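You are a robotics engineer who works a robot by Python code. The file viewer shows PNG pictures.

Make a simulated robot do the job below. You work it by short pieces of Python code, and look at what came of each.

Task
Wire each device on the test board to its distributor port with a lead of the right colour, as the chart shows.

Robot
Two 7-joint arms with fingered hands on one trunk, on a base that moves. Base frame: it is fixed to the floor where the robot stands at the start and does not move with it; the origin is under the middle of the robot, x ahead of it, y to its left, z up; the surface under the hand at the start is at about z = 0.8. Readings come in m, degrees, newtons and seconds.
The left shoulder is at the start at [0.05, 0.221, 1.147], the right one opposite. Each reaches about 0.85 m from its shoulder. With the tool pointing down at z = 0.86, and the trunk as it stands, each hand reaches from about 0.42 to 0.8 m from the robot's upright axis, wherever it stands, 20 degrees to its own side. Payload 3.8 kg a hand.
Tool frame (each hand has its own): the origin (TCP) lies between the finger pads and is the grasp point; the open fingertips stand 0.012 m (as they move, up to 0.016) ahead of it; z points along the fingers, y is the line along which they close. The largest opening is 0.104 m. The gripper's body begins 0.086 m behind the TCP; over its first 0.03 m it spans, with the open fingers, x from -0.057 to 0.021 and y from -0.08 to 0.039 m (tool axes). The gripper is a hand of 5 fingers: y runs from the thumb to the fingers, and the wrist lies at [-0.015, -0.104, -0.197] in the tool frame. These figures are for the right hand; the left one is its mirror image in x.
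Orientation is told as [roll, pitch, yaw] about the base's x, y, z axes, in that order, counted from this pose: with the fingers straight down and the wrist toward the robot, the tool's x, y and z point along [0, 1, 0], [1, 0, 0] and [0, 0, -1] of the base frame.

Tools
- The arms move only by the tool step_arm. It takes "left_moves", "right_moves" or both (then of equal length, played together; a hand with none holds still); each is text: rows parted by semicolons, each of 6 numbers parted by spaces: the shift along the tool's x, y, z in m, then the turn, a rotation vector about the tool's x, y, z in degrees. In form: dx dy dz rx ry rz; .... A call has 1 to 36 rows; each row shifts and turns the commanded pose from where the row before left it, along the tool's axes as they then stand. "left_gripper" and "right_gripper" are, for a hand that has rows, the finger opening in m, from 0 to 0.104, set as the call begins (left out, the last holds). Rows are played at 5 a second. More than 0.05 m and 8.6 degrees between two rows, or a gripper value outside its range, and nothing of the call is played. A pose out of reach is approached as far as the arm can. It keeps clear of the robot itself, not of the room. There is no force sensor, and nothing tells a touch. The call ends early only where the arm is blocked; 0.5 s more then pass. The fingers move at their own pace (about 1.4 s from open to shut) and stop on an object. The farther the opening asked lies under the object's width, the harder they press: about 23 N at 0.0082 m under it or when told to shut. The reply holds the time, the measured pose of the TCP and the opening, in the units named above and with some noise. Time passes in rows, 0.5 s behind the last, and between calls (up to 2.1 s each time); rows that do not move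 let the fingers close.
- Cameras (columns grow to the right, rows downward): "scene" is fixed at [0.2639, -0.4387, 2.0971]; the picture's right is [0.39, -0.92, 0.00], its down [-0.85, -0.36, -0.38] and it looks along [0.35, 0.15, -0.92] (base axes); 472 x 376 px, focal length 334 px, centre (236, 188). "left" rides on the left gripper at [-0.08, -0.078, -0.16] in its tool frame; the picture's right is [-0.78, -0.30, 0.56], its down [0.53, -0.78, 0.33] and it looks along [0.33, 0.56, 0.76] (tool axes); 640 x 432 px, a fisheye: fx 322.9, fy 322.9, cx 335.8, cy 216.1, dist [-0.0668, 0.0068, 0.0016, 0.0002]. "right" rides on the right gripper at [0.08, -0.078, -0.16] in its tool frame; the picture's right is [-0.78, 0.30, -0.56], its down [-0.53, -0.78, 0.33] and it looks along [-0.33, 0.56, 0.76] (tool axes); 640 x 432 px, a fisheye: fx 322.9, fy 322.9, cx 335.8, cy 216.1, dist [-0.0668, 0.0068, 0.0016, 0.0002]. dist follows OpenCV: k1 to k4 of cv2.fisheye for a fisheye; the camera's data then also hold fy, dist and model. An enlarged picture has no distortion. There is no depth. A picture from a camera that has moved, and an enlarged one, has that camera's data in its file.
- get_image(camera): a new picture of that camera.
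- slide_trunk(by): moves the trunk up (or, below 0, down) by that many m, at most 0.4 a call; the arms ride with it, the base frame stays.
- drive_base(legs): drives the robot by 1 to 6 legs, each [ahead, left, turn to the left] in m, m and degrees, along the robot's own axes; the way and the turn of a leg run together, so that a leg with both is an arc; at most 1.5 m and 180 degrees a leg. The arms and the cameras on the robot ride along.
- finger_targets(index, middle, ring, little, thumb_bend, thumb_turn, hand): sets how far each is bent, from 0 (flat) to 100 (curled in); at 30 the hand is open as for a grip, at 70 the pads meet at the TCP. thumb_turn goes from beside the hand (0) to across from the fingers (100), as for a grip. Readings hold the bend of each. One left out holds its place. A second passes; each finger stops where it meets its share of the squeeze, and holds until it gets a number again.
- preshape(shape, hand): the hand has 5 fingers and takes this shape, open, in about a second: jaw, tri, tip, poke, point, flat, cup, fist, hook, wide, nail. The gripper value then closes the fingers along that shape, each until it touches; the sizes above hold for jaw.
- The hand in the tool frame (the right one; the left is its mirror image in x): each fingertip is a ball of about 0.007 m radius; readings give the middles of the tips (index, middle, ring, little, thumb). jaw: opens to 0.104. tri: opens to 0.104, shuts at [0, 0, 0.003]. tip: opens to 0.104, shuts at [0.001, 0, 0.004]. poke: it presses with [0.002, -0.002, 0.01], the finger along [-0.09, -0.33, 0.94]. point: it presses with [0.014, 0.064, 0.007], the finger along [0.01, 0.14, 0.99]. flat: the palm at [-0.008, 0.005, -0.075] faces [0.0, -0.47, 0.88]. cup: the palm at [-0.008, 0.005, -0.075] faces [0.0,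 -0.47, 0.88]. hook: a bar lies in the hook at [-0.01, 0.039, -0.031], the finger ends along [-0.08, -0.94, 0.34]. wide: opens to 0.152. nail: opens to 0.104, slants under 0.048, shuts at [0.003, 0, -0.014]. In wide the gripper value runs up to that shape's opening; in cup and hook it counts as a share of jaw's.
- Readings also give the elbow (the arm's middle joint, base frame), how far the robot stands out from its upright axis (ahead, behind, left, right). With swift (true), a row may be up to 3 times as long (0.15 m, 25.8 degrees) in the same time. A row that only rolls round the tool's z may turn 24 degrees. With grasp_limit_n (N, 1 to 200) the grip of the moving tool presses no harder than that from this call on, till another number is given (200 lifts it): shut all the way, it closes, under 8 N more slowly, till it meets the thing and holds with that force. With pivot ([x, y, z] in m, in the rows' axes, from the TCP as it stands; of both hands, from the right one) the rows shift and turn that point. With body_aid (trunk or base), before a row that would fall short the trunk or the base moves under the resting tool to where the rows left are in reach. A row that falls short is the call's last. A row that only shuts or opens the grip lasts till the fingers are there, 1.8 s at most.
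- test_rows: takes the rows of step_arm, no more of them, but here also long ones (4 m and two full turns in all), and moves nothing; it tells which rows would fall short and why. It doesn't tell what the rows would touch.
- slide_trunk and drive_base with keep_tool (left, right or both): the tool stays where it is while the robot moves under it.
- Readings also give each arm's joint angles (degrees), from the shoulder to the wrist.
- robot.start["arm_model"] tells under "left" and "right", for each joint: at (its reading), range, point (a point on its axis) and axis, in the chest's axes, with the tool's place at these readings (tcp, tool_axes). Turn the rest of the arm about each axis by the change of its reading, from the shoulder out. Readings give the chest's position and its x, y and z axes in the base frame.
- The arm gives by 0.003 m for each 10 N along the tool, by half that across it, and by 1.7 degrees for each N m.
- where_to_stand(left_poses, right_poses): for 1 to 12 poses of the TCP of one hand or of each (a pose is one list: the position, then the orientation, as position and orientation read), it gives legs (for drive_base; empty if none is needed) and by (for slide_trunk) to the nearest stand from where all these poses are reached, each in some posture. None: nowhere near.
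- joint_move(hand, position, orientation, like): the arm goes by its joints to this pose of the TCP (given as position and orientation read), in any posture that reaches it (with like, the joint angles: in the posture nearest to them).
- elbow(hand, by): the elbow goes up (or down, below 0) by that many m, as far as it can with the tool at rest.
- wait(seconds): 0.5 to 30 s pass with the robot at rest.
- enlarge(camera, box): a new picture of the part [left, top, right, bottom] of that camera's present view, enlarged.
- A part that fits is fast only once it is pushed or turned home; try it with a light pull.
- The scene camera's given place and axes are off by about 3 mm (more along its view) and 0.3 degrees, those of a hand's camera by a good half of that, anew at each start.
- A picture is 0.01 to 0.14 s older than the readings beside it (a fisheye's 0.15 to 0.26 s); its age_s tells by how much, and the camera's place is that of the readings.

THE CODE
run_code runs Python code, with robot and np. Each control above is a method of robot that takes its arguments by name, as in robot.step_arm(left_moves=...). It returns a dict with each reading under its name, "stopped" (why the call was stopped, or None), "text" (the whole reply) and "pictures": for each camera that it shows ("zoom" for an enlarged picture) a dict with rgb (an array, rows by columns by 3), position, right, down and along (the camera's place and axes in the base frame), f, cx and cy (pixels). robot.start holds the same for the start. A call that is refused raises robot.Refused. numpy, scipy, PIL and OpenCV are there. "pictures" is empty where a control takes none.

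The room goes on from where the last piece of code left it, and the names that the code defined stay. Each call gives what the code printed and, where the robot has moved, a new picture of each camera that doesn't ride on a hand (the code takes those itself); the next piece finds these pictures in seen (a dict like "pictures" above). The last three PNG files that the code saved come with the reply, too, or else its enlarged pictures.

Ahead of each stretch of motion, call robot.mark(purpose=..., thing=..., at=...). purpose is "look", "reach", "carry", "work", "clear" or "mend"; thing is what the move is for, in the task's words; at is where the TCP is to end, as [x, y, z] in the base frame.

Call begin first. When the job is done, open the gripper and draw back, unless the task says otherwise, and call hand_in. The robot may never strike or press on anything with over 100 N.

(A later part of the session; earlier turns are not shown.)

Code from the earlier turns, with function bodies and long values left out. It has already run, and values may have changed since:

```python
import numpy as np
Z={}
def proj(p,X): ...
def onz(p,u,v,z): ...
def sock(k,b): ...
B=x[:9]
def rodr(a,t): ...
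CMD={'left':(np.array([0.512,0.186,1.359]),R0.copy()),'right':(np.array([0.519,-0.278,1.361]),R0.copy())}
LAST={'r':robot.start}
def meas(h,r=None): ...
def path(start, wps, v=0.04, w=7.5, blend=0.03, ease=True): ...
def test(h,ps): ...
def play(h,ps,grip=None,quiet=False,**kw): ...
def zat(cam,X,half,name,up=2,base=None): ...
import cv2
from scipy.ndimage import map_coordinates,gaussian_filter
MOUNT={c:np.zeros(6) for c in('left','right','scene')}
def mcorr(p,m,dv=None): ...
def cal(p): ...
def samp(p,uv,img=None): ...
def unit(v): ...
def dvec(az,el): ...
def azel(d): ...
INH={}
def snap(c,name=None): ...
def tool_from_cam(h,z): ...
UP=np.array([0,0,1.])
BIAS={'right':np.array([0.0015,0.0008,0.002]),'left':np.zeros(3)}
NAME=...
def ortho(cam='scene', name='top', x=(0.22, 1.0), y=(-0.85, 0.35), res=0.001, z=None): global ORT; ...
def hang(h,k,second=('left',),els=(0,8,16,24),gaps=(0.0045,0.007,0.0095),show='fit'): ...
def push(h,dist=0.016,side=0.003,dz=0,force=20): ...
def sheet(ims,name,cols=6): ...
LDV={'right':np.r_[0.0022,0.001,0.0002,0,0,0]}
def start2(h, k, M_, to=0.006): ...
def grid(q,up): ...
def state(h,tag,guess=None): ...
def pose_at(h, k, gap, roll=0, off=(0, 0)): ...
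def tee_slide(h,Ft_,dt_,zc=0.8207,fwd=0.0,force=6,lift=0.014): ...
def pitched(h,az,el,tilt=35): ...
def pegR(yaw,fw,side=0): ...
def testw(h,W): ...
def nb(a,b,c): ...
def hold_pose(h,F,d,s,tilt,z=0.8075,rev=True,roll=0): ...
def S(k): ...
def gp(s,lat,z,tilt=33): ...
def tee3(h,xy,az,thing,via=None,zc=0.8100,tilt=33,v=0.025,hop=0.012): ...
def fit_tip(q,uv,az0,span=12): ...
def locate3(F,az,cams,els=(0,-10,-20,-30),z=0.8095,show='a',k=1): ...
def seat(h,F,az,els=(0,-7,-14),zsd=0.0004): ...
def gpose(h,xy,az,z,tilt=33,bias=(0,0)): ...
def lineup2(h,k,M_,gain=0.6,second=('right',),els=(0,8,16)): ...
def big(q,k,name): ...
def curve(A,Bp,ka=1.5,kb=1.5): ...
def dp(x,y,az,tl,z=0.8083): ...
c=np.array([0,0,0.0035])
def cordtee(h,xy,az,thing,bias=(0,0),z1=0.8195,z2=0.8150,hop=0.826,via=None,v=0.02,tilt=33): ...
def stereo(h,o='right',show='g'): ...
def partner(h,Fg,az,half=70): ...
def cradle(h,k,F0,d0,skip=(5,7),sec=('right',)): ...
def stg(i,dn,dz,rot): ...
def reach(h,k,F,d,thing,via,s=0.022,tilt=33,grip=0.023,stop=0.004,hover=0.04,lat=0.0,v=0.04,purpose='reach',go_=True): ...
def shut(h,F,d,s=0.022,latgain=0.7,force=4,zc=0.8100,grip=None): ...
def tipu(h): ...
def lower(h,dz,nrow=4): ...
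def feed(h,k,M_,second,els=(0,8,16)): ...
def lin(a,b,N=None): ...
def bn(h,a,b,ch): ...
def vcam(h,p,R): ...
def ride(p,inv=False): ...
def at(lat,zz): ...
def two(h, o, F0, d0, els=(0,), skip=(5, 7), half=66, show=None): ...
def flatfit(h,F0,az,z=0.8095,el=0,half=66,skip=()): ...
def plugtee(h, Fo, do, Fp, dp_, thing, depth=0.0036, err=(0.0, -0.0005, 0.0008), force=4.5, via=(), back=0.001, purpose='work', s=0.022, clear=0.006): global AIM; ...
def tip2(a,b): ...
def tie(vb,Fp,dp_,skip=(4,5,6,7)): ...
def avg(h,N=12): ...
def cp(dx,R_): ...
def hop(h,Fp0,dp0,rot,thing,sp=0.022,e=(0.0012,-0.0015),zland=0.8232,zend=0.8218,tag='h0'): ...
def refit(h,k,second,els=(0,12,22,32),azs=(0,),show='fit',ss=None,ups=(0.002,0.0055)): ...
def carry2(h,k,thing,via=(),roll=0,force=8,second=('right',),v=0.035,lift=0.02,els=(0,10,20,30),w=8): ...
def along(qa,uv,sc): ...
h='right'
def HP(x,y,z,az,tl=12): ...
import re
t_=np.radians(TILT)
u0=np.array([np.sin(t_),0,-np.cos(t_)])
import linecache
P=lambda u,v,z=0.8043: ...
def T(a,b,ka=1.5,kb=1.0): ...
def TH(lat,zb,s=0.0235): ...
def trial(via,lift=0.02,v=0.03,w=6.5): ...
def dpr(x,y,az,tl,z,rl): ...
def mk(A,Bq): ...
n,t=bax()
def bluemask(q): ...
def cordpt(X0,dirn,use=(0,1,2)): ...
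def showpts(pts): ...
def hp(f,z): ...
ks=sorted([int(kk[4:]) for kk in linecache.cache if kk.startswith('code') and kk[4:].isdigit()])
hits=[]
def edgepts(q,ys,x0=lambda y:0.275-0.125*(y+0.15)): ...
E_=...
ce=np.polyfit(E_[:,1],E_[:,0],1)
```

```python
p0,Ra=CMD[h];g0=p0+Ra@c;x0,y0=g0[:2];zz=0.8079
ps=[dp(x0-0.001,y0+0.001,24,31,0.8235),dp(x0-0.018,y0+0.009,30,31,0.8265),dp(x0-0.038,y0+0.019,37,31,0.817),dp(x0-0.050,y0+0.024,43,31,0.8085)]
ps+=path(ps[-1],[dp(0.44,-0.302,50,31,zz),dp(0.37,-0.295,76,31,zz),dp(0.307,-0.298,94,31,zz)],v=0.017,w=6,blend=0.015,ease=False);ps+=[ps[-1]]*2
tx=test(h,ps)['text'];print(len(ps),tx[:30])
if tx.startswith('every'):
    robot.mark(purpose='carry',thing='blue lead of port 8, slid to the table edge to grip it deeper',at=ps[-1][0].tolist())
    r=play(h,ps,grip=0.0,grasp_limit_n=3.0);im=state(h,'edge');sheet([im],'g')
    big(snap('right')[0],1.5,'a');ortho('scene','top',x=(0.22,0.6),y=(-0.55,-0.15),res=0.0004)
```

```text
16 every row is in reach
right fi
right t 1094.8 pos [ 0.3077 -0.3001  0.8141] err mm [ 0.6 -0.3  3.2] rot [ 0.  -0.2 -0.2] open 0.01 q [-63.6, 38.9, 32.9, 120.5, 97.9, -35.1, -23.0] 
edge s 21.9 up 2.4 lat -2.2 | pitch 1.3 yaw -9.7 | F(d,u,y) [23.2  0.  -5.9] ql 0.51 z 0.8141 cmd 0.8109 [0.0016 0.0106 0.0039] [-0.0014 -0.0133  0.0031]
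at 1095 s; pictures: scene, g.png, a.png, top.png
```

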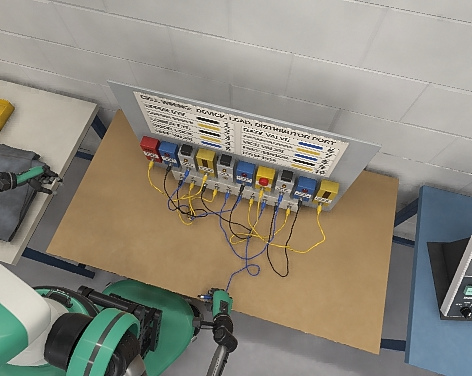

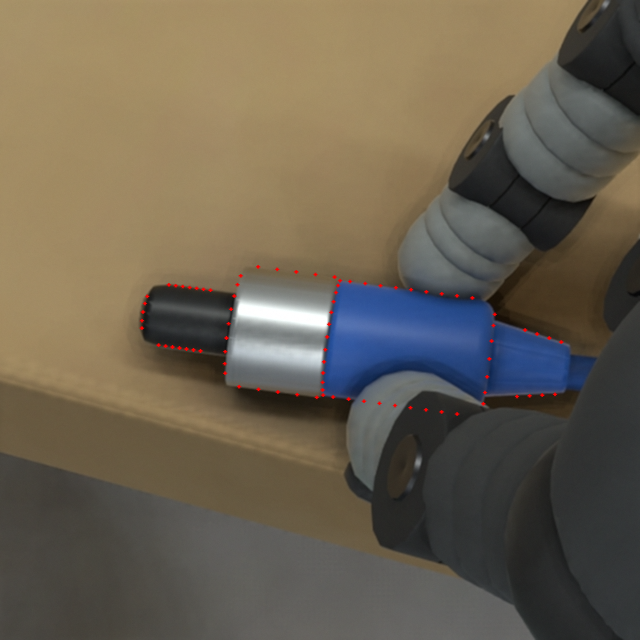

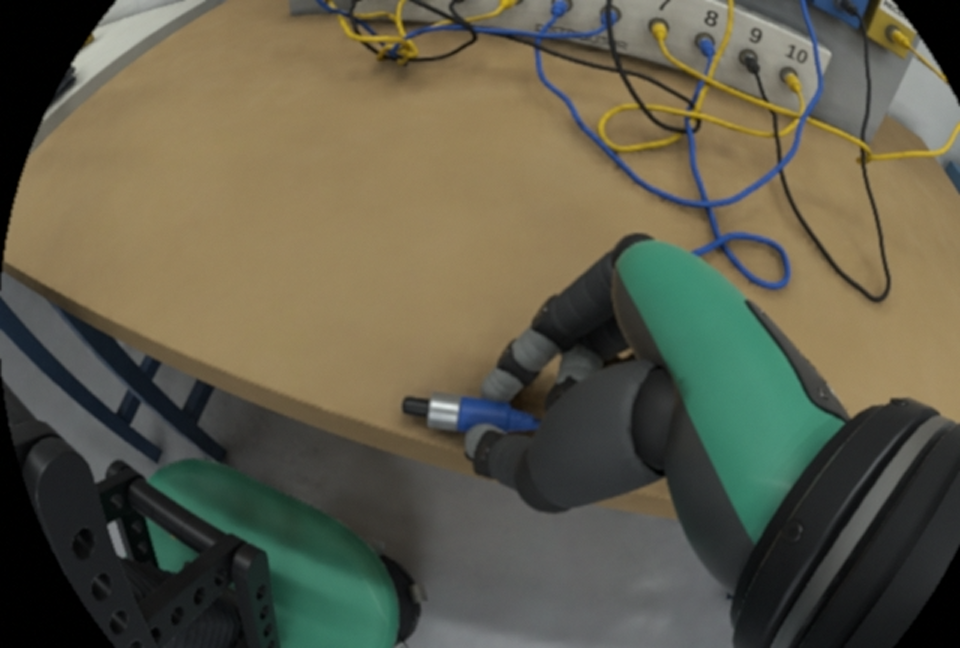

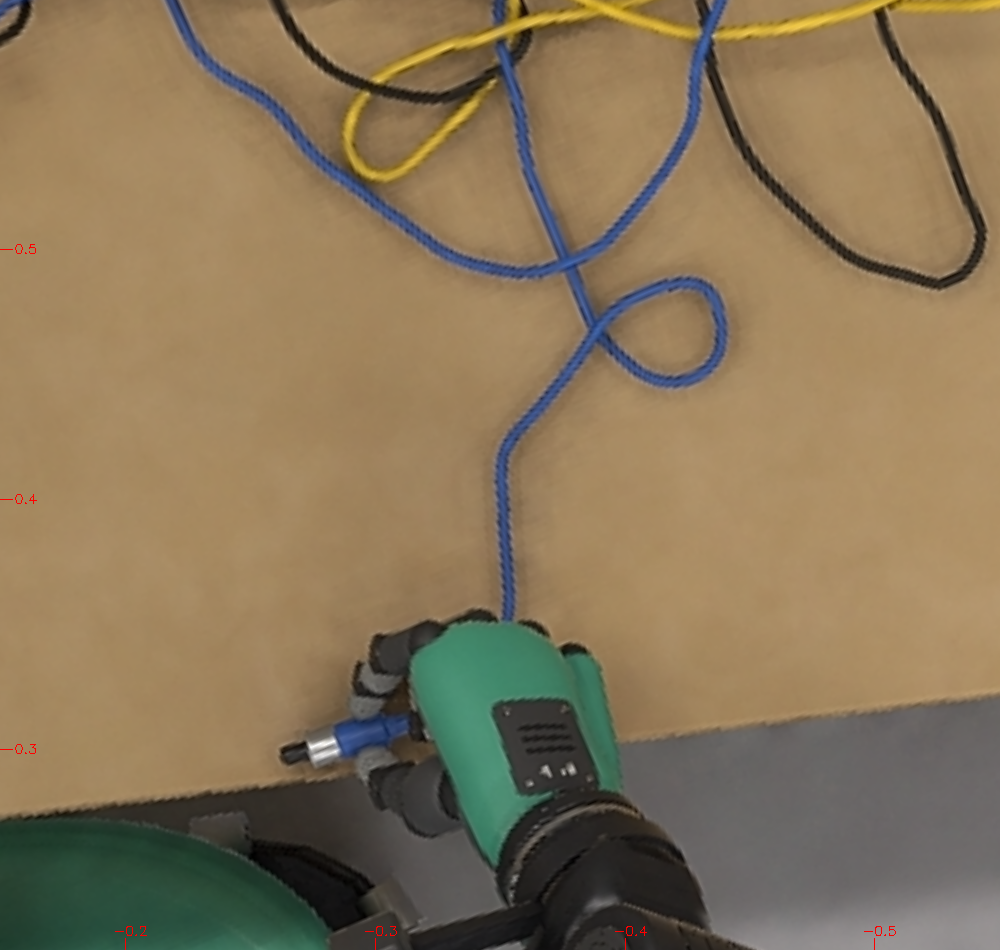

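```python
def edgegap(uvs,z=0.8015):
    q=cal(Z['h0']);pc,Rc=tool_from_cam(h,Z['h0']);F1,d1,im=flatfit(h,pc+Rc@INH[h][0],azel(Rc@INH[h][1])[0],skip=(5,7));G1=F1-0.022*d1
    ne=unit(np.array([1,0.1233,0]));E=np.array([onz(q,u,v,z) for u,v in uvs]);print(E,'G',G1,'gap mm',np.round((G1-E)@ne*1e3,1),'scene edge gap %.1f'%((G1[0]-np.polyval(ce,G1[1]))*1e3),'tcp',pc);return F1,d1
F1,d1=edgegap([(20,383),(170,423),(330,465)])
edgegap([(20,374),(170,414),(330,456)],0.802);edgegap([(20,392),(170,432),(330,474)],0.800);
big(zat('right',F1+np.array([-0.008,0.005,-0.008]),30,'t',0),1.5,'a')
```

```text
fit [ 0.2996 -0.2737  0.8095] [104.1  -0. ] ql 0.50
[[ 0.2849 -0.2502  0.8015]
 [ 0.2874 -0.2701  0.8015]
 [ 0.2901 -0.2909  0.8015]] G [ 0.305  -0.2951  0.8095] gap mm [14.5 14.4 14.2] scene edge gap 14.5 tcp [ 0.3061 -0.2972  0.8136]
fit [ 0.2996 -0.2737  0.8095] [104.2  -0. ] ql 0.48
[[ 0.2858 -0.2498  0.802 ]
 [ 0.2883 -0.2696  0.802 ]
 [ 0.291  -0.2905  0.802 ]] G [ 0.305  -0.2951  0.8095] gap mm [13.5 13.4 13.3] scene edge gap 14.5 tcp [ 0.3061 -0.2972  0.8136]
fit [ 0.2996 -0.2737  0.8095] [104.2   0. ] ql 0.50
[[ 0.2842 -0.2503  0.8   ]
 [ 0.2868 -0.2702  0.8   ]
 [ 0.2896 -0.2912  0.8   ]] G [ 0.305  -0.2951  0.8095] gap mm [15.1 15.  14.8] scene edge gap 14.5 tcp [ 0.3061 -0.2972  0.8136]
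at 1095 s; pictures: a.png
```

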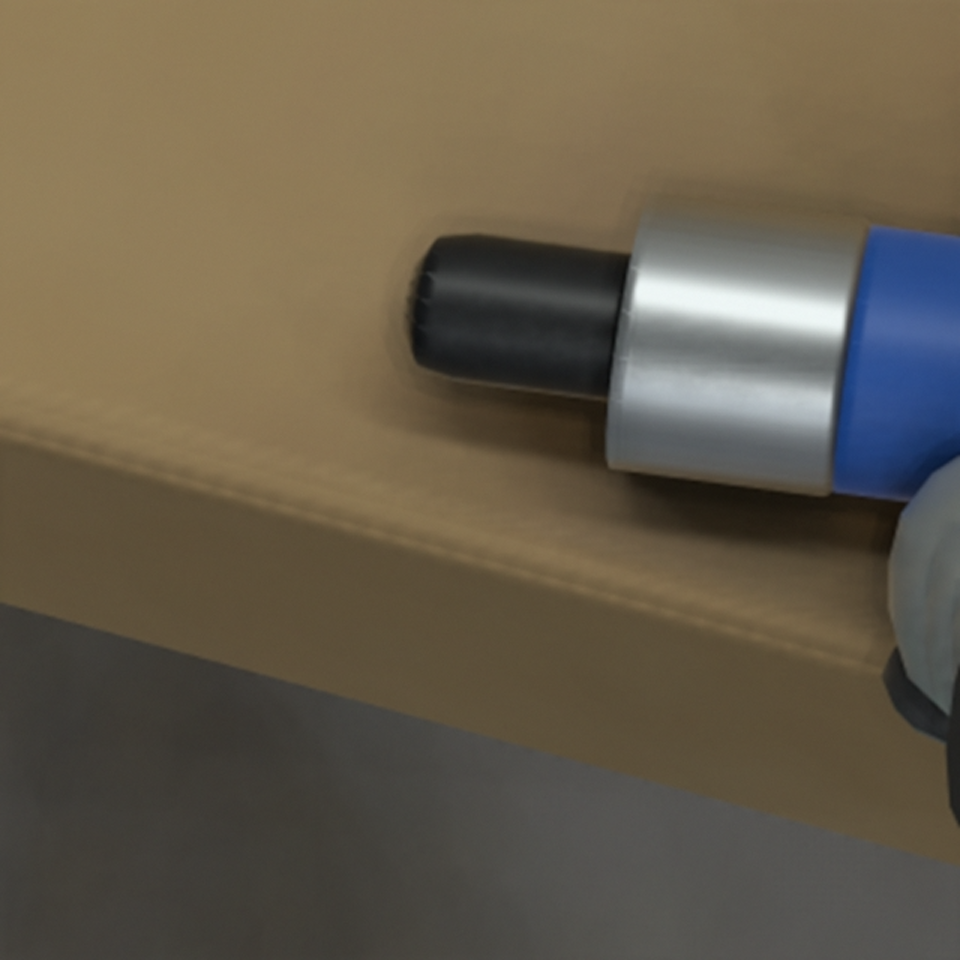

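```python
p0,Ra=CMD[h];ne=unit(np.array([1,0.1233,0]));g0=p0+Ra@np.array([0,-0.002,0.0035])
def yawp(f,dist,rot):
    Rz=rodr([0,0,1],np.radians(rot*f));return g0-f*dist*ne+Rz@(p0-g0)+0.0003*f*UP,Rz@Ra
ps=[yawp(f,0.0108,-3) for f in(0.35,0.7,1,1,1)]
robot.mark(purpose='carry',thing='blue lead of port 8, slid to the table edge to grip it deeper',at=ps[-1][0].tolist())
r=play(h,ps,grip=0.0,grasp_limit_n=3.0);im=state(h,'edge');sheet([im],'g')
pc,Rc=tool_from_cam(h,Z['h0']);F1,d1,_=flatfit(h,pc+Rc@INH[h][0],azel(Rc@INH[h][1])[0],skip=(5,7));G1=F1-0.022*d1;print('gap %.1f'%((G1[0]-np.polyval(ce,G1[1]))*1e3),pc)
```

```text
right t 1095.9 pos [ 0.2992 -0.3016  0.8114] err mm [ 2.9 -0.4  0.2] rot [-0.1 -0.4  0.1] open 0.0099 q [-61.6, 31.6, 33.3, 121.3, 93.4, -38.3, -22.6] 
edge s 21.9 up 2.5 lat -2.2 | pitch 1.7 yaw -11.7 | F(d,u,y) [22.9  0.3 -6.7] ql 0.52 z 0.8114 cmd 0.8112 [0.0016 0.0106 0.0039] [-0.0014 -0.0133  0.0031]
fit [ 0.2903 -0.2769  0.8095] [103.5  -0.1] ql 0.49
gap 4.6 [ 0.2968 -0.3002  0.8125]
at 1096 s; pictures: scene, g.png
```

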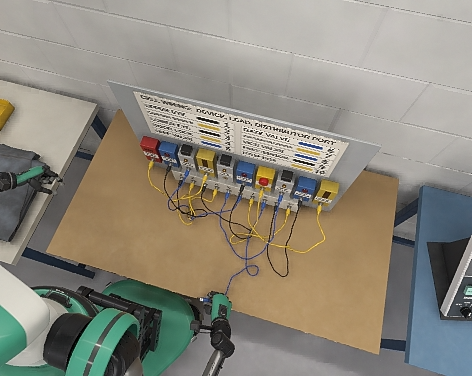

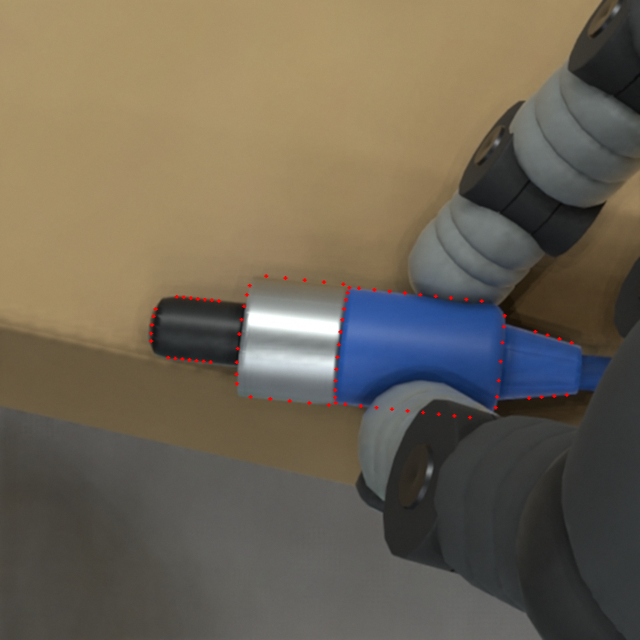

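```python
p0,Ra=CMD[h];piv=p0+Ra@np.array([0.0016,0.0106,0.0039]);axd=dvec(np.radians(97),0);P0R=(p0.copy(),Ra.copy(),piv.copy())
def rollp(a,dz=0.0008,de=0.0007):
    p0,Ra,piv=P0R;Rr=rodr(axd,np.radians(-a));return piv+Rr@(p0-piv)-dz*UP-de*ne,Rr@Ra
ps=[rollp(0,0.0005,0.0003)]+[rollp(a) for a in(4,8,11,13,13)]
print([np.round((p+R@np.array([-0.0014,-0.0133,0.0031]))*1e3,1) for p,R in(ps[0],ps[-1])])
tx=test(h,ps)['text'];print(tx[:30])
if tx.startswith('every'):
    robot.mark(purpose='work',thing='blue lead of port 8, gripped deeper at the table edge',at=ps[-1][0].tolist())
    r=play(h,ps,grip=0.0,grasp_limit_n=1.0);im=state(h,'rolled');print('tips u %.1f'%(tipu(h)*1e3))
    sheet([im,zat('left',meas(h)[0]+np.array([0,0.01,0]),11,'l1',0)['rgb']],'g')
```

```text
[array([ 282.7, -301.1,  807.3]), array([ 283.1, -301.1,  801.6])]
every row is in reach
right fi
right t 1097.4 pos [ 0.2959 -0.3028  0.8081] err mm [ 0.6 -1.5  0.2] rot [ 0.   0.  -0.1] open 0.0094 q [-54.2, 15.4, 35.0, 117.0, 102.7, -45.8, -47.3] 
rolled s 22.3 up 5.9 lat -2.0 | pitch 3.1 yaw -10.9 | F(d,u,y) [23.1  4.3 -6.2] ql 0.55 z 0.8081 cmd 0.8079 [0.0005 0.0112 0.0043] [ 0.0008 -0.0144  0.0024]
tips u 0.5
Traceback (most recent call last):
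  File "code561", line 10, in <module>
    sheet([im,zat('left',meas(h)[0]+np.array([0,0.01,0]),11,'l1',0)['rgb']],'g')
              ~~~^^^^^^^^^^^^^^^^^^^^^^^^^^^^^^^^^^^^^^^^^^^^^^^^^^
  File "code14", line 10, in zat
    r=robot.enlarge(camera=cam,box=[int(round(b)) for b in box]);z=r['pictures']['zoom'];Z[name]=z;z['cam']=cam
Refused: 651 is not a number from 0 to 640
at 1097 s; pictures: scene, 4475_zoom.png
```

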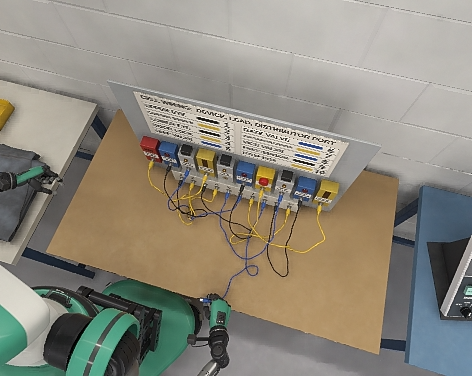

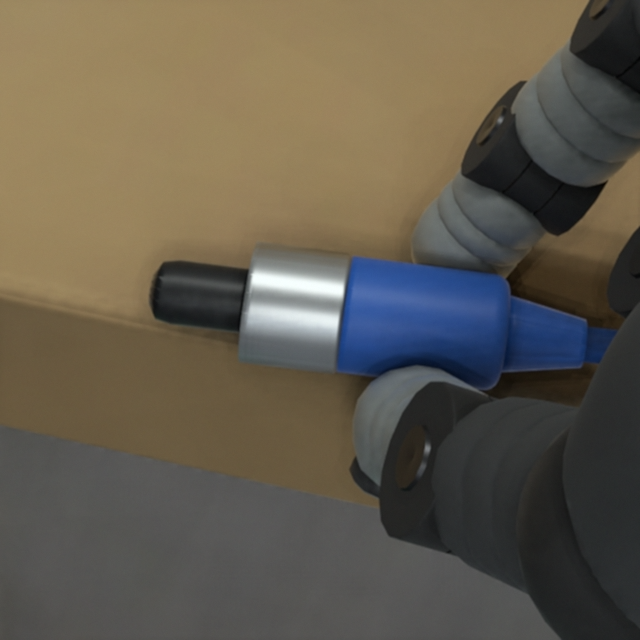

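```python
k='VICE';print(NAME[k],sock(k,B));p0,Ra=CMD[h]
d0_=np.array([np.cos(t_),0,np.sin(t_)]);ey=np.array([0,1.,0])
dt=unit(d0_+np.tan(np.radians(6))*u0+np.tan(np.radians(-4))*ey);INH[h]=(c+0.0048*u0-0.002*ey+0.0225*dt,dt)
ps=path(CMD[h],[(p0+0.025*UP,Ra),dpr(0.37,-0.28,70,31,0.868,-6),dp(0.48,-0.235,35,31,0.925),dp(0.585,-0.208,8,33,0.966)],v=0.028,w=6.5,blend=0.025);ps+=[ps[-1]]*2
pe,Re=pose_at(h,k,0.021,0)
tx=test(h,[CMD[h]]+ps+[(pe,Re),(pe+0.035*n,Re)])['text'];print(len(ps),tx[:200])
if tx.startswith('every'):
    robot.mark(purpose='carry',thing='blue lead of port 8 to VICE VALVE',at=(pe).tolist())
    r=play(h,[CMD[h]]+ps,grip=0.0,grasp_limit_n=7);f=np.array(r[h+'_fingertips']);print(f[0],f[4])
    big(zat('left',[0.55,-0.27,0.89],75,'l1',0),1.5,'b');im=state(h,'air');sheet([im],'g')
```

```text
VICE VALVE [ 0.7124 -0.1974  0.9672]
17 every row is in reach
right fingertips at the last pose, as now bent (base frame): [[0.707, -0.215, 0.962], [0.671, -0.201, 1.004], [0.652, -0.198, 1.002], [0.64, -0.198, 1.002], [0.704, -0.189, 0.962
right t 1101.2 pos [ 0.5855 -0.2105  0.9683] err mm [ 2.4 -2.2 -0.6] rot [ 0.2 -0.1 -0. ] open 0.0083 q [18.1, 11.6, -13.4, 114.6, -28.4, -101.5, 100.0] 
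[0.0011 0.0113 0.0039] [-0.0011 -0.0141  0.0033]
air s 23.2 up 3.6 lat -1.8 | pitch 10.0 yaw -8.7 | F(d,u,y) [23.7  4.7 -5.3] ql 0.55 z 0.9683 cmd 0.9689 [0.0011 0.0113 0.0039] [-0.0011 -0.0141  0.0033]
at 1101 s; pictures: scene, b.png, g.png
```

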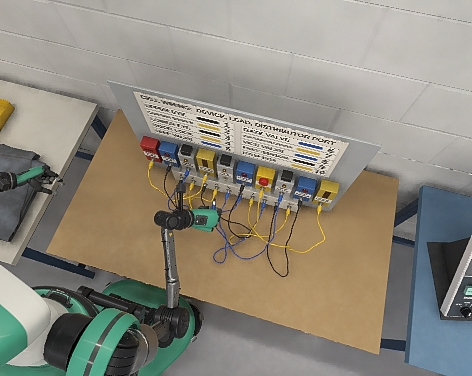

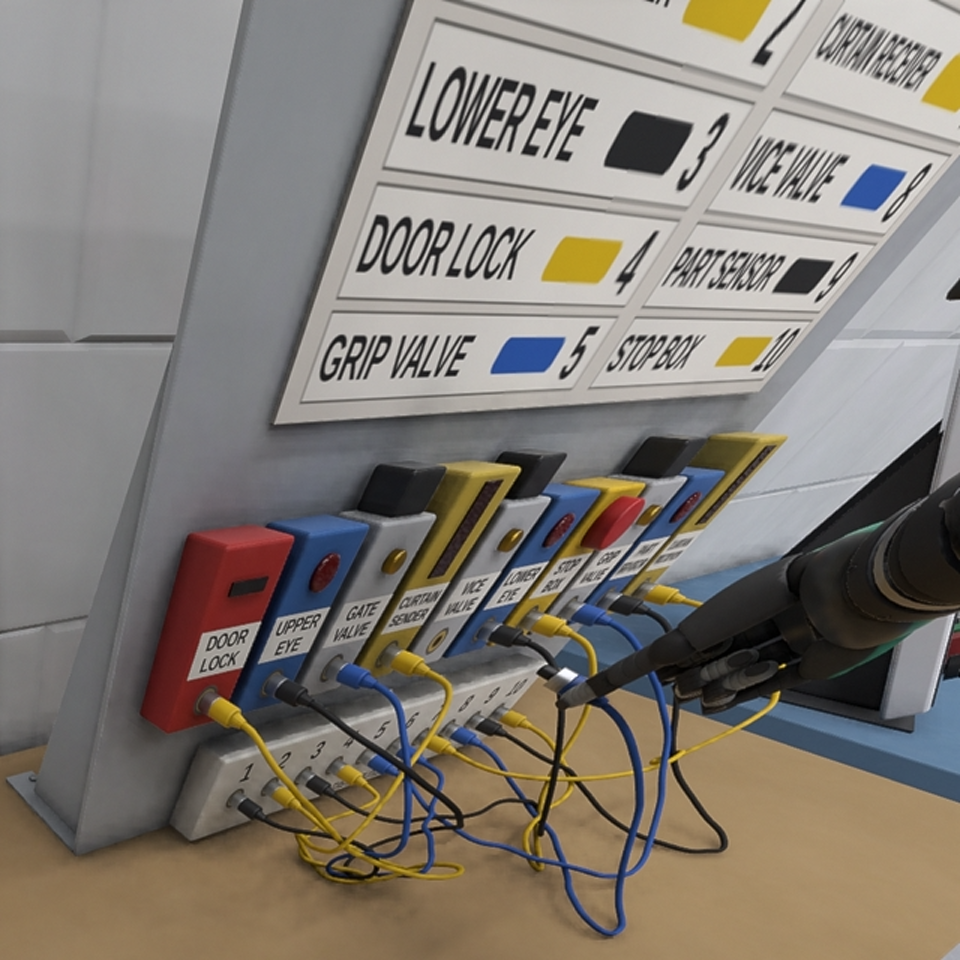

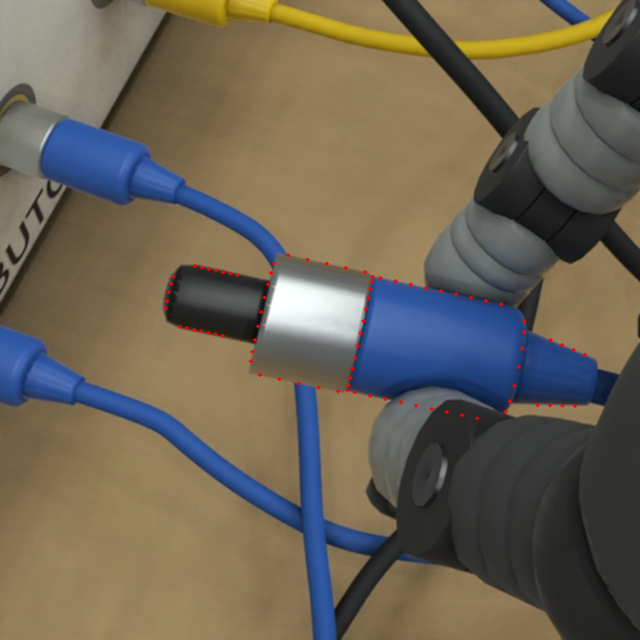

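```python
INH[h]=(INH[h][0]-0.0005*u0,INH[h][1])
pe,Re=pose_at(h,k,0.021,0);pe=pe-BIAS[h]
ps=path(CMD[h],[(pe-0.02*n,Re),(pe,Re)],v=0.03,w=6,blend=0.01);ps+=[ps[-1]]*2
tx=test(h,ps)['text'];print(len(ps),tx[:30])
if tx.startswith('every'):
    r=play(h,ps,grip=0.0,grasp_limit_n=7);f=np.array(r[h+'_fingertips']);print(f[0],f[4])
    M_=refit(h,k,('left',),els=(0,10,20),azs=(0,))
```

```text
6 every row is in reach
right fi
right t 1102.8 pos [ 0.6678 -0.2093  0.962 ] err mm [ 3.3 -2.7 -1.1] rot [ 0.2  0.1 -0.1] open 0.007 q [36.5, 5.5, -13.8, 86.6, -32.0, -101.2, 106.7] 
[0.0011 0.0113 0.0039] [-0.0002 -0.013   0.0035]
right anchor [] [1.3 2.2 1.4] [-0.01 -0.02  0.03] cost 0.0
left anchor ['VICE'] [-1.7 -1.7  0.4] [-0.06 -0.02  0.02] cost 0.0
ring [-19.5  -1.8   0.1] tip [-8.4 -1.3  2.3] az/el [ 2.4 11.3] ql 0.32 s 24.0 up 2.4 lat -0.2 | pitch 16.2 yaw -11.0 | F(d,u,y) [23.9  6.2 -4.8] | tool-cmd [4.4 0.5 0.1]
at 1103 s; pictures: scene, fit.png
```

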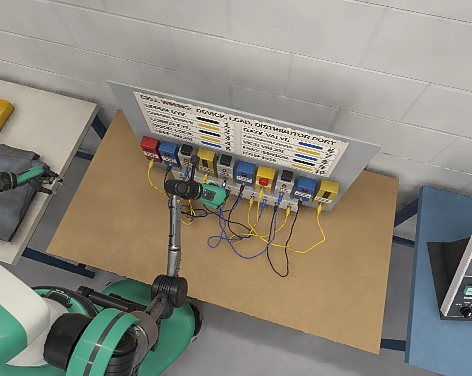

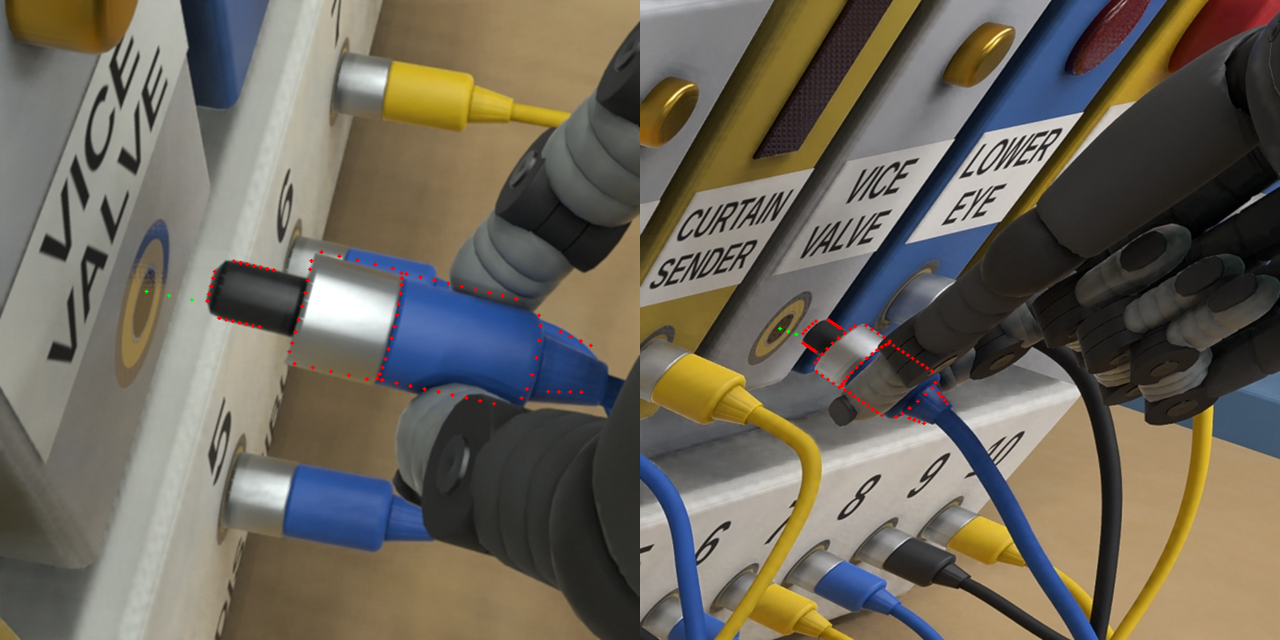

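```python
X=sock(k,B);z_=zat('right',X,16,'t',0);q=mcorr(z_,MOUNT[h],LDV[h])
im=z_['rgb'].copy();a_=np.linspace(0,2*np.pi,40)
for r_0 in(0.0038,0.0085):
    for u,v in proj(q,X+r_0*(np.outer(np.cos(a_),t)+np.outer(np.sin(a_),UP))):cv2.circle(im,(int(u),int(v)),1,(0,255,0),-1)
print(proj(q,X),proj(q,X+0.001*n)-proj(q,X),proj(q,X+0.001*t)-proj(q,X),proj(q,X+0.001*UP)-proj(q,X));sheet([z_['rgb'],im],'a',2)
```

```text
[345.1482 314.2021] [-12.632   -2.2484] [-3.7679 11.6294] [-1.6152 -5.4111]
at 1103 s; pictures: a.png
```

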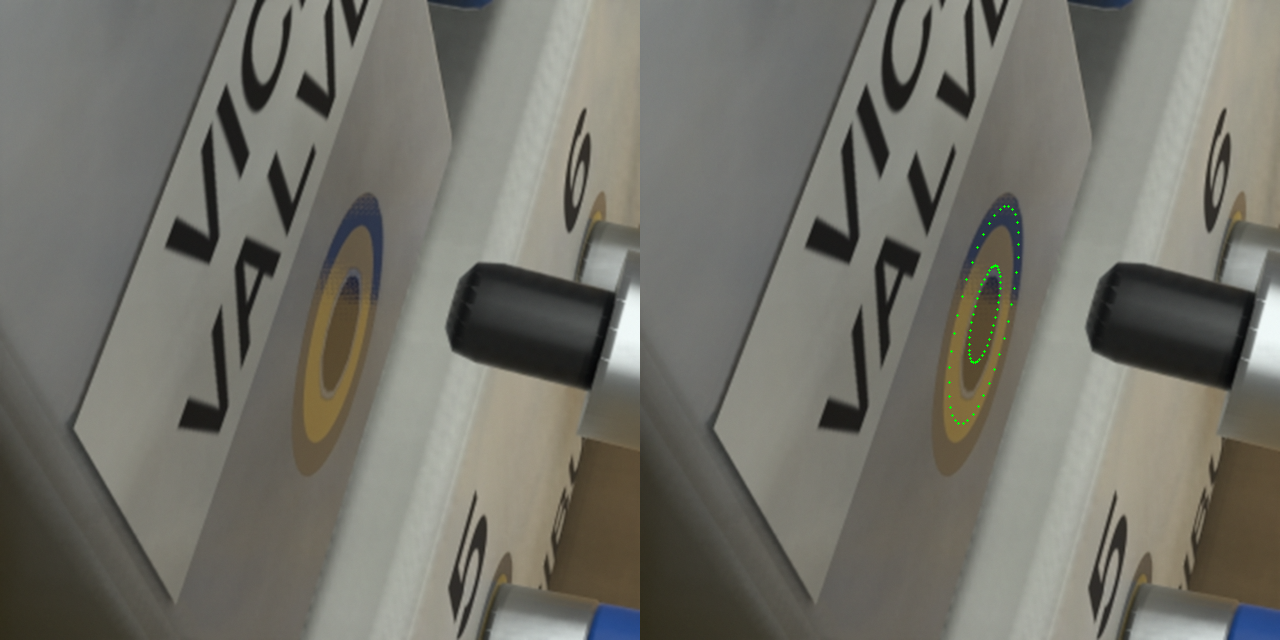

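```python
LDV[h]=LDV[h].copy();LDV[h][:3]-=0.0017*t
M_=refit(h,k,('left',),els=(4,12,20),azs=(0,),show='a')
M_=lineup2(h,k,M_,second=('left',),els=(0,8,16))
```

```text
right anchor [] [1.5 0.5 1.4] [-0.01 -0.02  0.03] cost 0.0
left anchor ['VICE'] [-1.7 -1.7  0.4] [-0.06 -0.02  0.02] cost 0.0
ring [-19.6  -3.5  -0.5] tip [-8.4 -3.6  1.3] az/el [-0.4  9.5] ql 0.48 s 23.7 up 2.5 lat -1.4 | pitch 14.5 yaw -8.2 | F(d,u,y) [23.9  5.6 -4.8] | tool-cmd [ 4.4 -1.2  0.1]
right anchor [] [1.5 0.5 1.4] [-0.01 -0.02  0.03] cost 0.0
left anchor [] [-1.7 -1.7  0.3] [-0.04 -0.01  0.  ] cost 0.0
ring [-14.3  -2.   -1.8] tip [-3.1 -2.3 -0.3] az/el [-1.7  7.8] ql 0.47 s 23.4 up 1.7 lat -0.9 | pitch 13.5 yaw -6.6 | F(d,u,y) [24.   4.3 -3.6] | tool-cmd [ 4.1 -2.2  1.1]
at 1104 s; pictures: scene, a.png, fit.png
```

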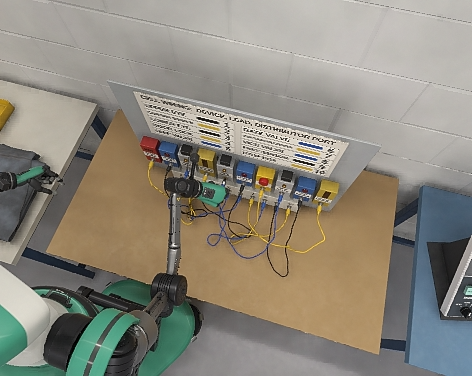

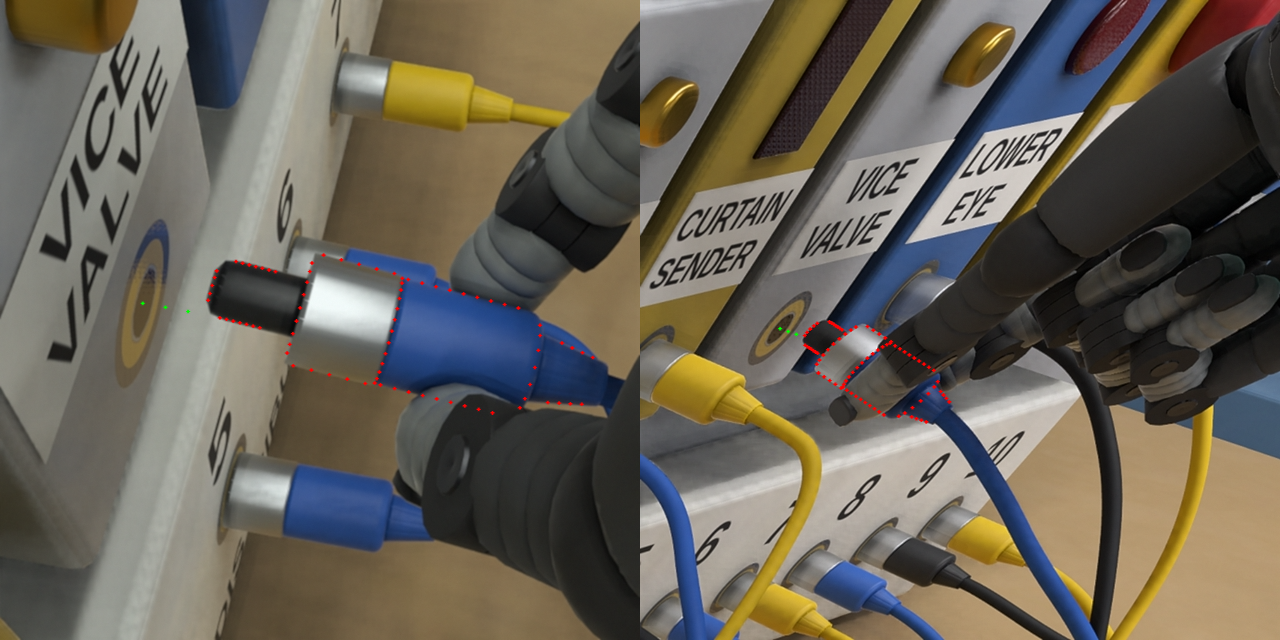

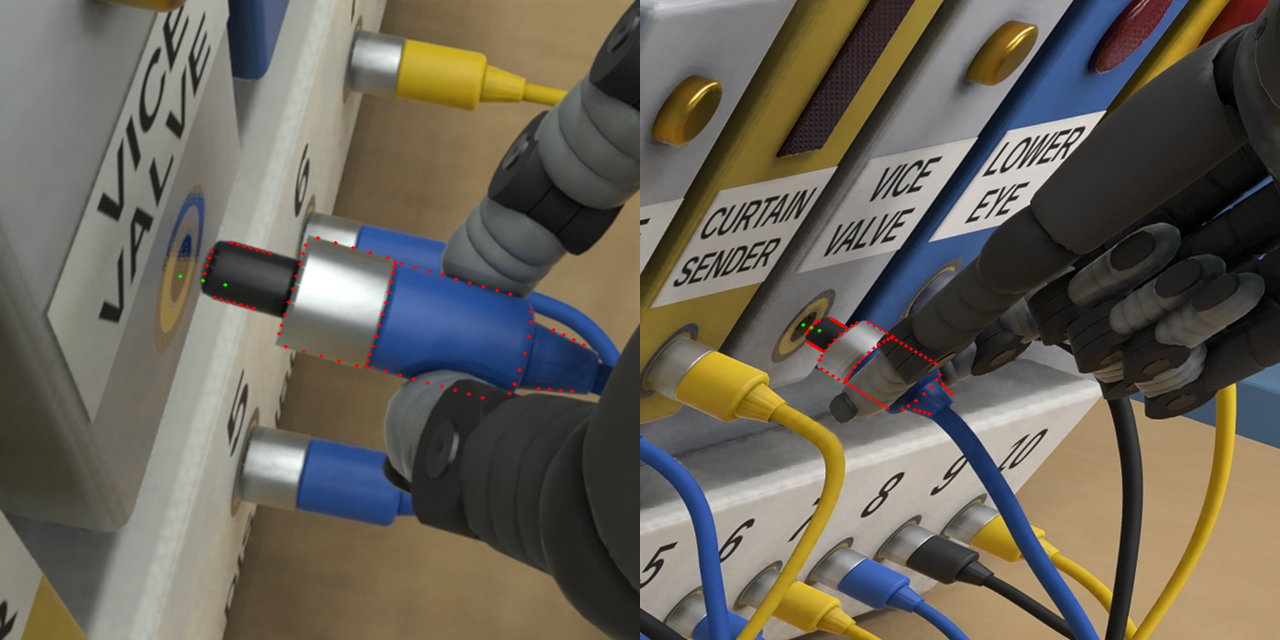

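```python
F_,d_,(pt,Rt)=M_;sh=0.0014*t
start2(h,k,(F_+sh,d_,(pt+sh,Rt)))
LDV[h][:3]+=0.0008*t
M_=hang(h,k,('left',),els=(0,8),gaps=(.0045,.007,.0095))
a=zat('right',X-0.008*n,30,'t',0);b=zat('left',X-0.008*n,13,'t2',0);sheet([a['rgb'],b['rgb']],'a',2)
```

```text
right anchor [] [1.4 1.3 1.4] [-0.01 -0.02  0.03] cost 0.0
left anchor [] [-1.7 -1.7  0.3] [-0.04 -0.01  0.  ] cost 0.0
ring [-8.5 -1.  -1.1] az/el [2.2 3.7] ql 0.52 s 21.4 up 0.6 lat -0.5 | pitch 9.3 yaw -10.5 | F(d,u,y) [22.6  1.2 -4.4] | tool-cmd [ 3.4 -2.1 -0.1]
at 1105 s; pictures: scene, fit.png, a.png
```

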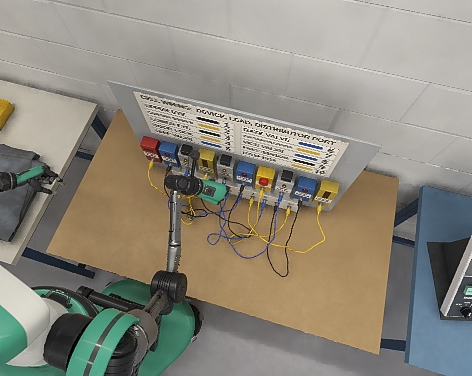

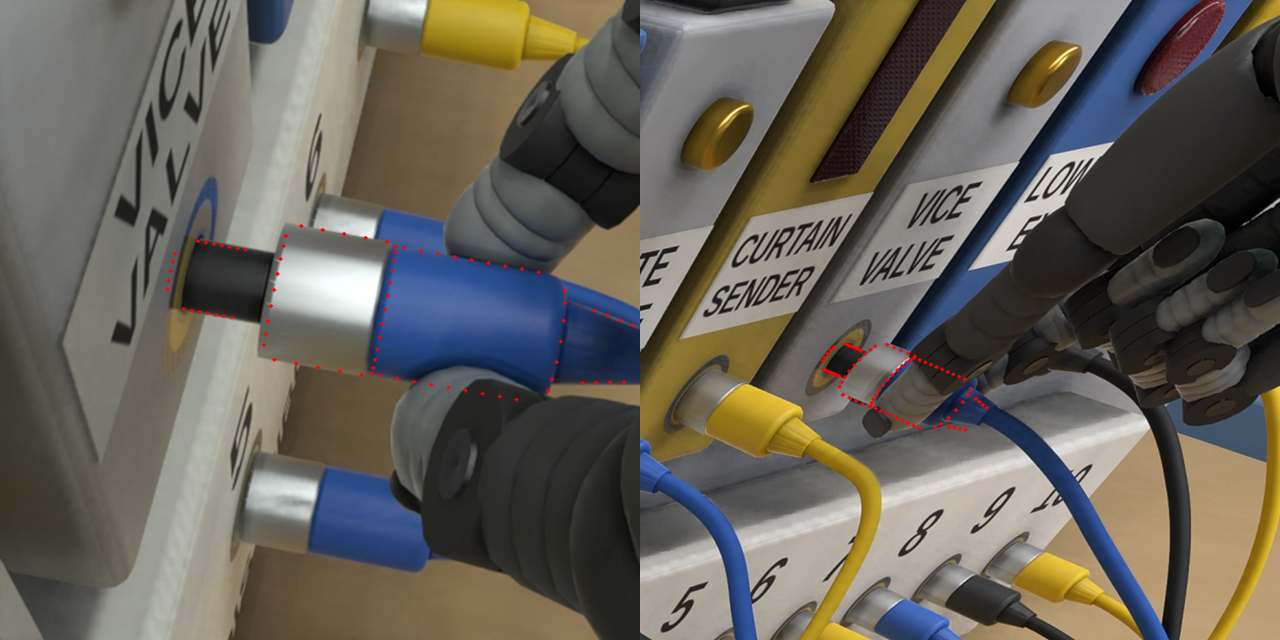

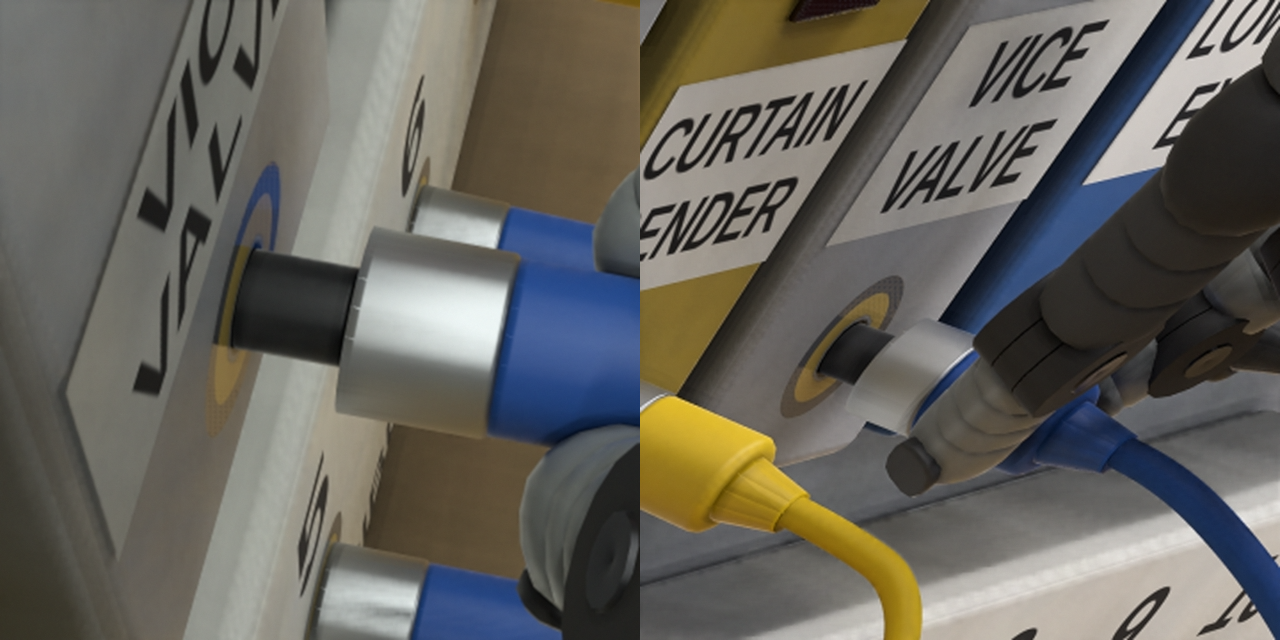

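```python
push(h,0.0058,side=0.0015,dz=0.0005,force=7);M_=hang(h,k,('left',),els=(0,6),gaps=(.002,.0045,.007))
print(np.array(LAST['r'][h+'_fingertips'])[[0,4]])
```

```text
right t 1106.5 pos [ 0.6819 -0.2029  0.9671] err mm [-1.4 -3.2 -0.6] rot [ 0.1  0.1 -0.2] open 0.0066 q [40.5, 4.2, -14.0, 80.8, -32.2, -100.4, 106.6] 
right anchor [] [1.4 1.3 1.4] [-0.01 -0.02  0.03] cost 0.0
left anchor [] [-1.7 -1.7  0.3] [-0.04 -0.01  0.  ] cost 0.0
ring [-5.4 -0.6 -0.7] az/el [-1.2 -0.2] ql 0.48 s 19.9 up 1.2 lat -0.7 | pitch 5.7 yaw -7.3 | F(d,u,y) [21.5  0.3 -3.2] | tool-cmd [ 2.1 -1.8  0.7]
[[ 0.0006  0.0107  0.0042]
 [-0.0023 -0.0135  0.0026]]
at 1106 s; pictures: scene, fit.png
```

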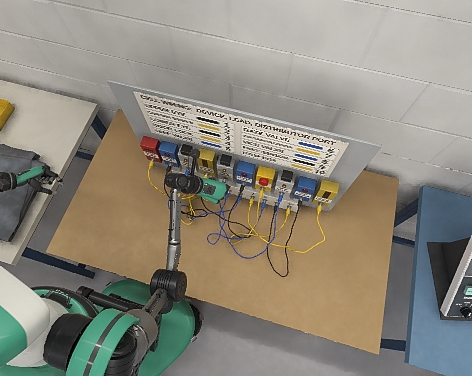

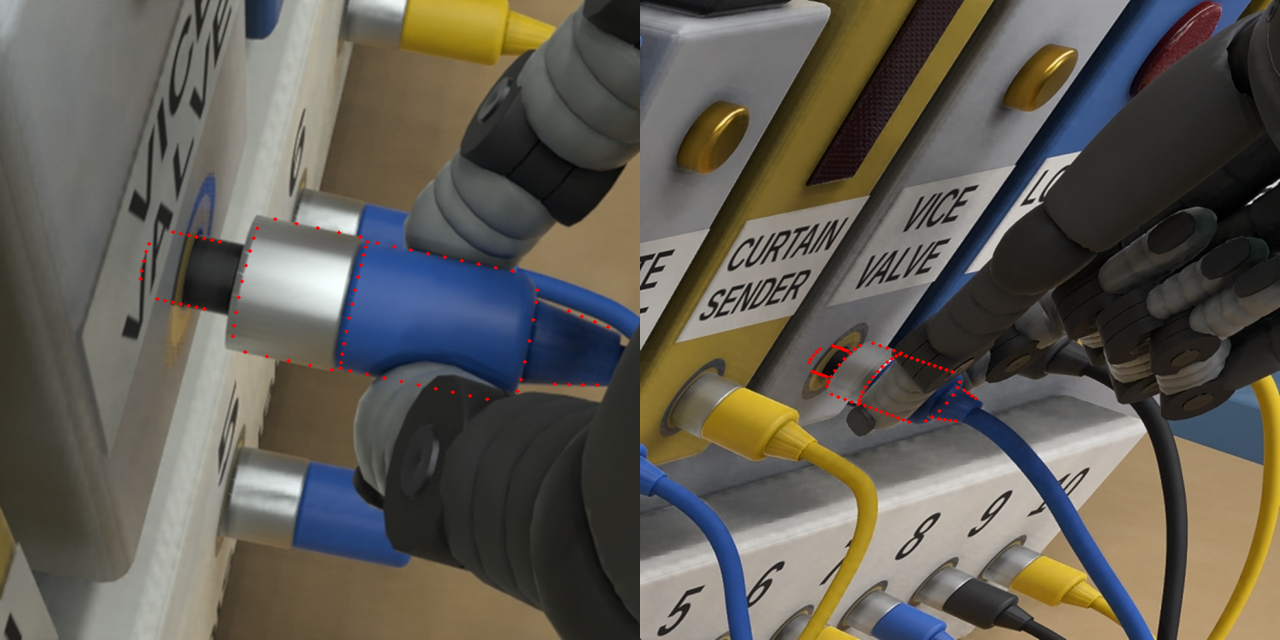

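```python
p1,R1=CMD[h]
robot.mark(purpose='work',thing='plug in VICE VALVE, gripped anew for the push',at=(p1+nb(-6.5,0,-2.2)).tolist())
ps=[p1+nb(-2.0,0,-0.8),p1+nb(-5.0,0,-1.8),p1+nb(-6.5,0,-2.2)]
r=play(h,[(p,R1) for p in ps+[ps[-1]]*2],grip=0.0185);print(np.array(r[h+'_fingertips'])[[0,4]])
M_=hang(h,k,('left',),els=(0,6,12),gaps=(.0045,.007))
```

```text
right t 1107.9 pos [ 0.6791 -0.2033  0.9655] err mm [ 2.3 -2.8 -0. ] rot [ 0.  -0.  -0.1] open 0.016 q [39.3, 4.5, -13.9, 82.4, -32.2, -100.5, 106.4] 
[[ 0.      0.017   0.0047]
 [-0.0011 -0.0176  0.0031]]
right anchor [] [1.4 1.3 1.4] [-0.01 -0.02  0.03] cost 0.0
left anchor [] [-1.7 -1.7  0.3] [-0.04 -0.01  0.  ] cost 0.0
ring [-5.9 -0.5 -0.3] az/el [-3.3 -2.7] ql 0.49 s 24.0 up 4.3 lat -2.4 | pitch 3.3 yaw -5.0 | F(d,u,y) [25.4  2.8 -4.4] | tool-cmd [ 3.8 -2.4  1.2]
at 1108 s; pictures: scene, fit.png
```

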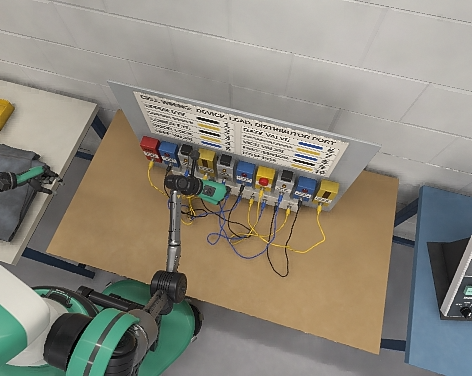

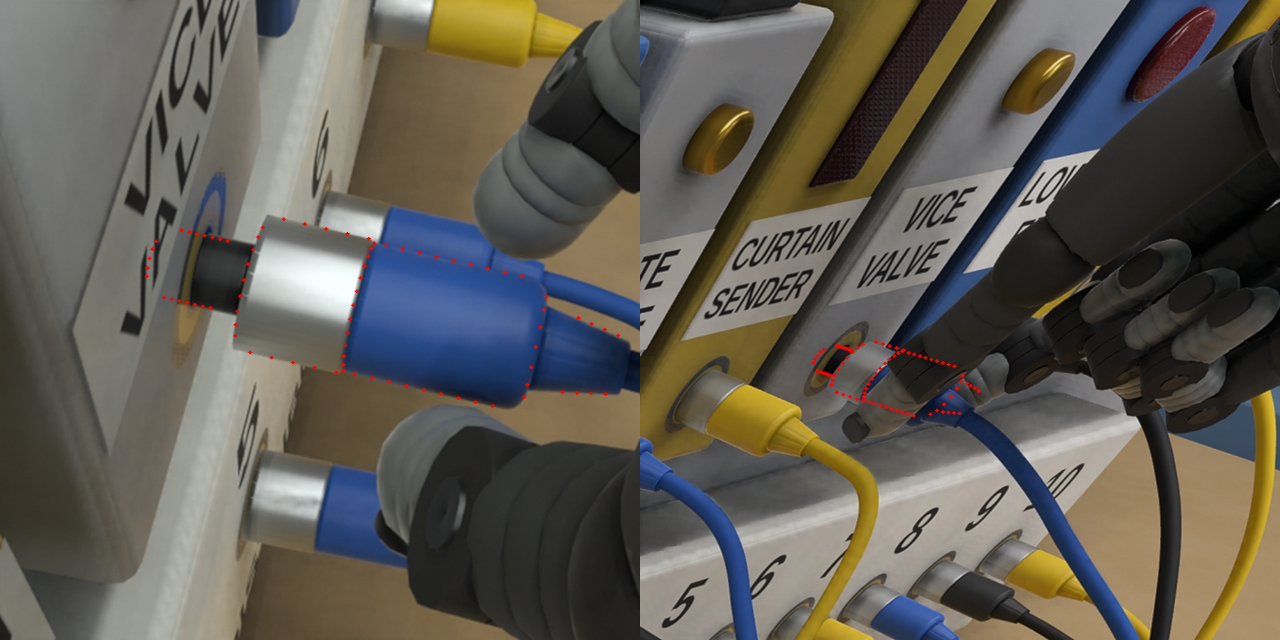

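```python
p1,R1=CMD[h];p2=p1+nb(0,0.5,0.3)
robot.mark(purpose='work',thing='plug into VICE VALVE',at=(p2+0.017*n).tolist())
play(h,[(p2,R1)]*2,grip=0.0,grasp_limit_n=12,quiet=True)
push(h,0.017,side=0.003,dz=0,force=20);M_=hang(h,k,('left',),els=(0,),gaps=(0,.002,.0045))
a=zat('right',X-0.008*n,30,'t',0);b=zat('left',X-0.008*n,13,'t2',0);sheet([a['rgb'],b['rgb']],'a',2)
```

```text
right t 1110.7 pos [ 0.6891 -0.2015  0.9661] err mm [-4.2 -6.5  0.3] rot [ 0.   0.4 -0.4] open 0.0059 q [41.9, 3.6, -14.0, 78.0, -32.5, -99.6, 107.1] 
right anchor [] [1.4 1.3 1.4] [-0.01 -0.02  0.03] cost 0.0
left anchor [] [-1.7 -1.7  0.3] [-0.04 -0.01  0.  ] cost 0.0
ring [ 0.4 -0.9 -0.8] az/el [0.2 0.6] ql 0.40 s 20.6 up 2.6 lat 0.7 | pitch 6.8 yaw -9.0 | F(d,u,y) [22.   2.1 -2.5] | tool-cmd [-3.1 -4.8  0.9]
at 1111 s; pictures: scene, fit.png, a.png
```

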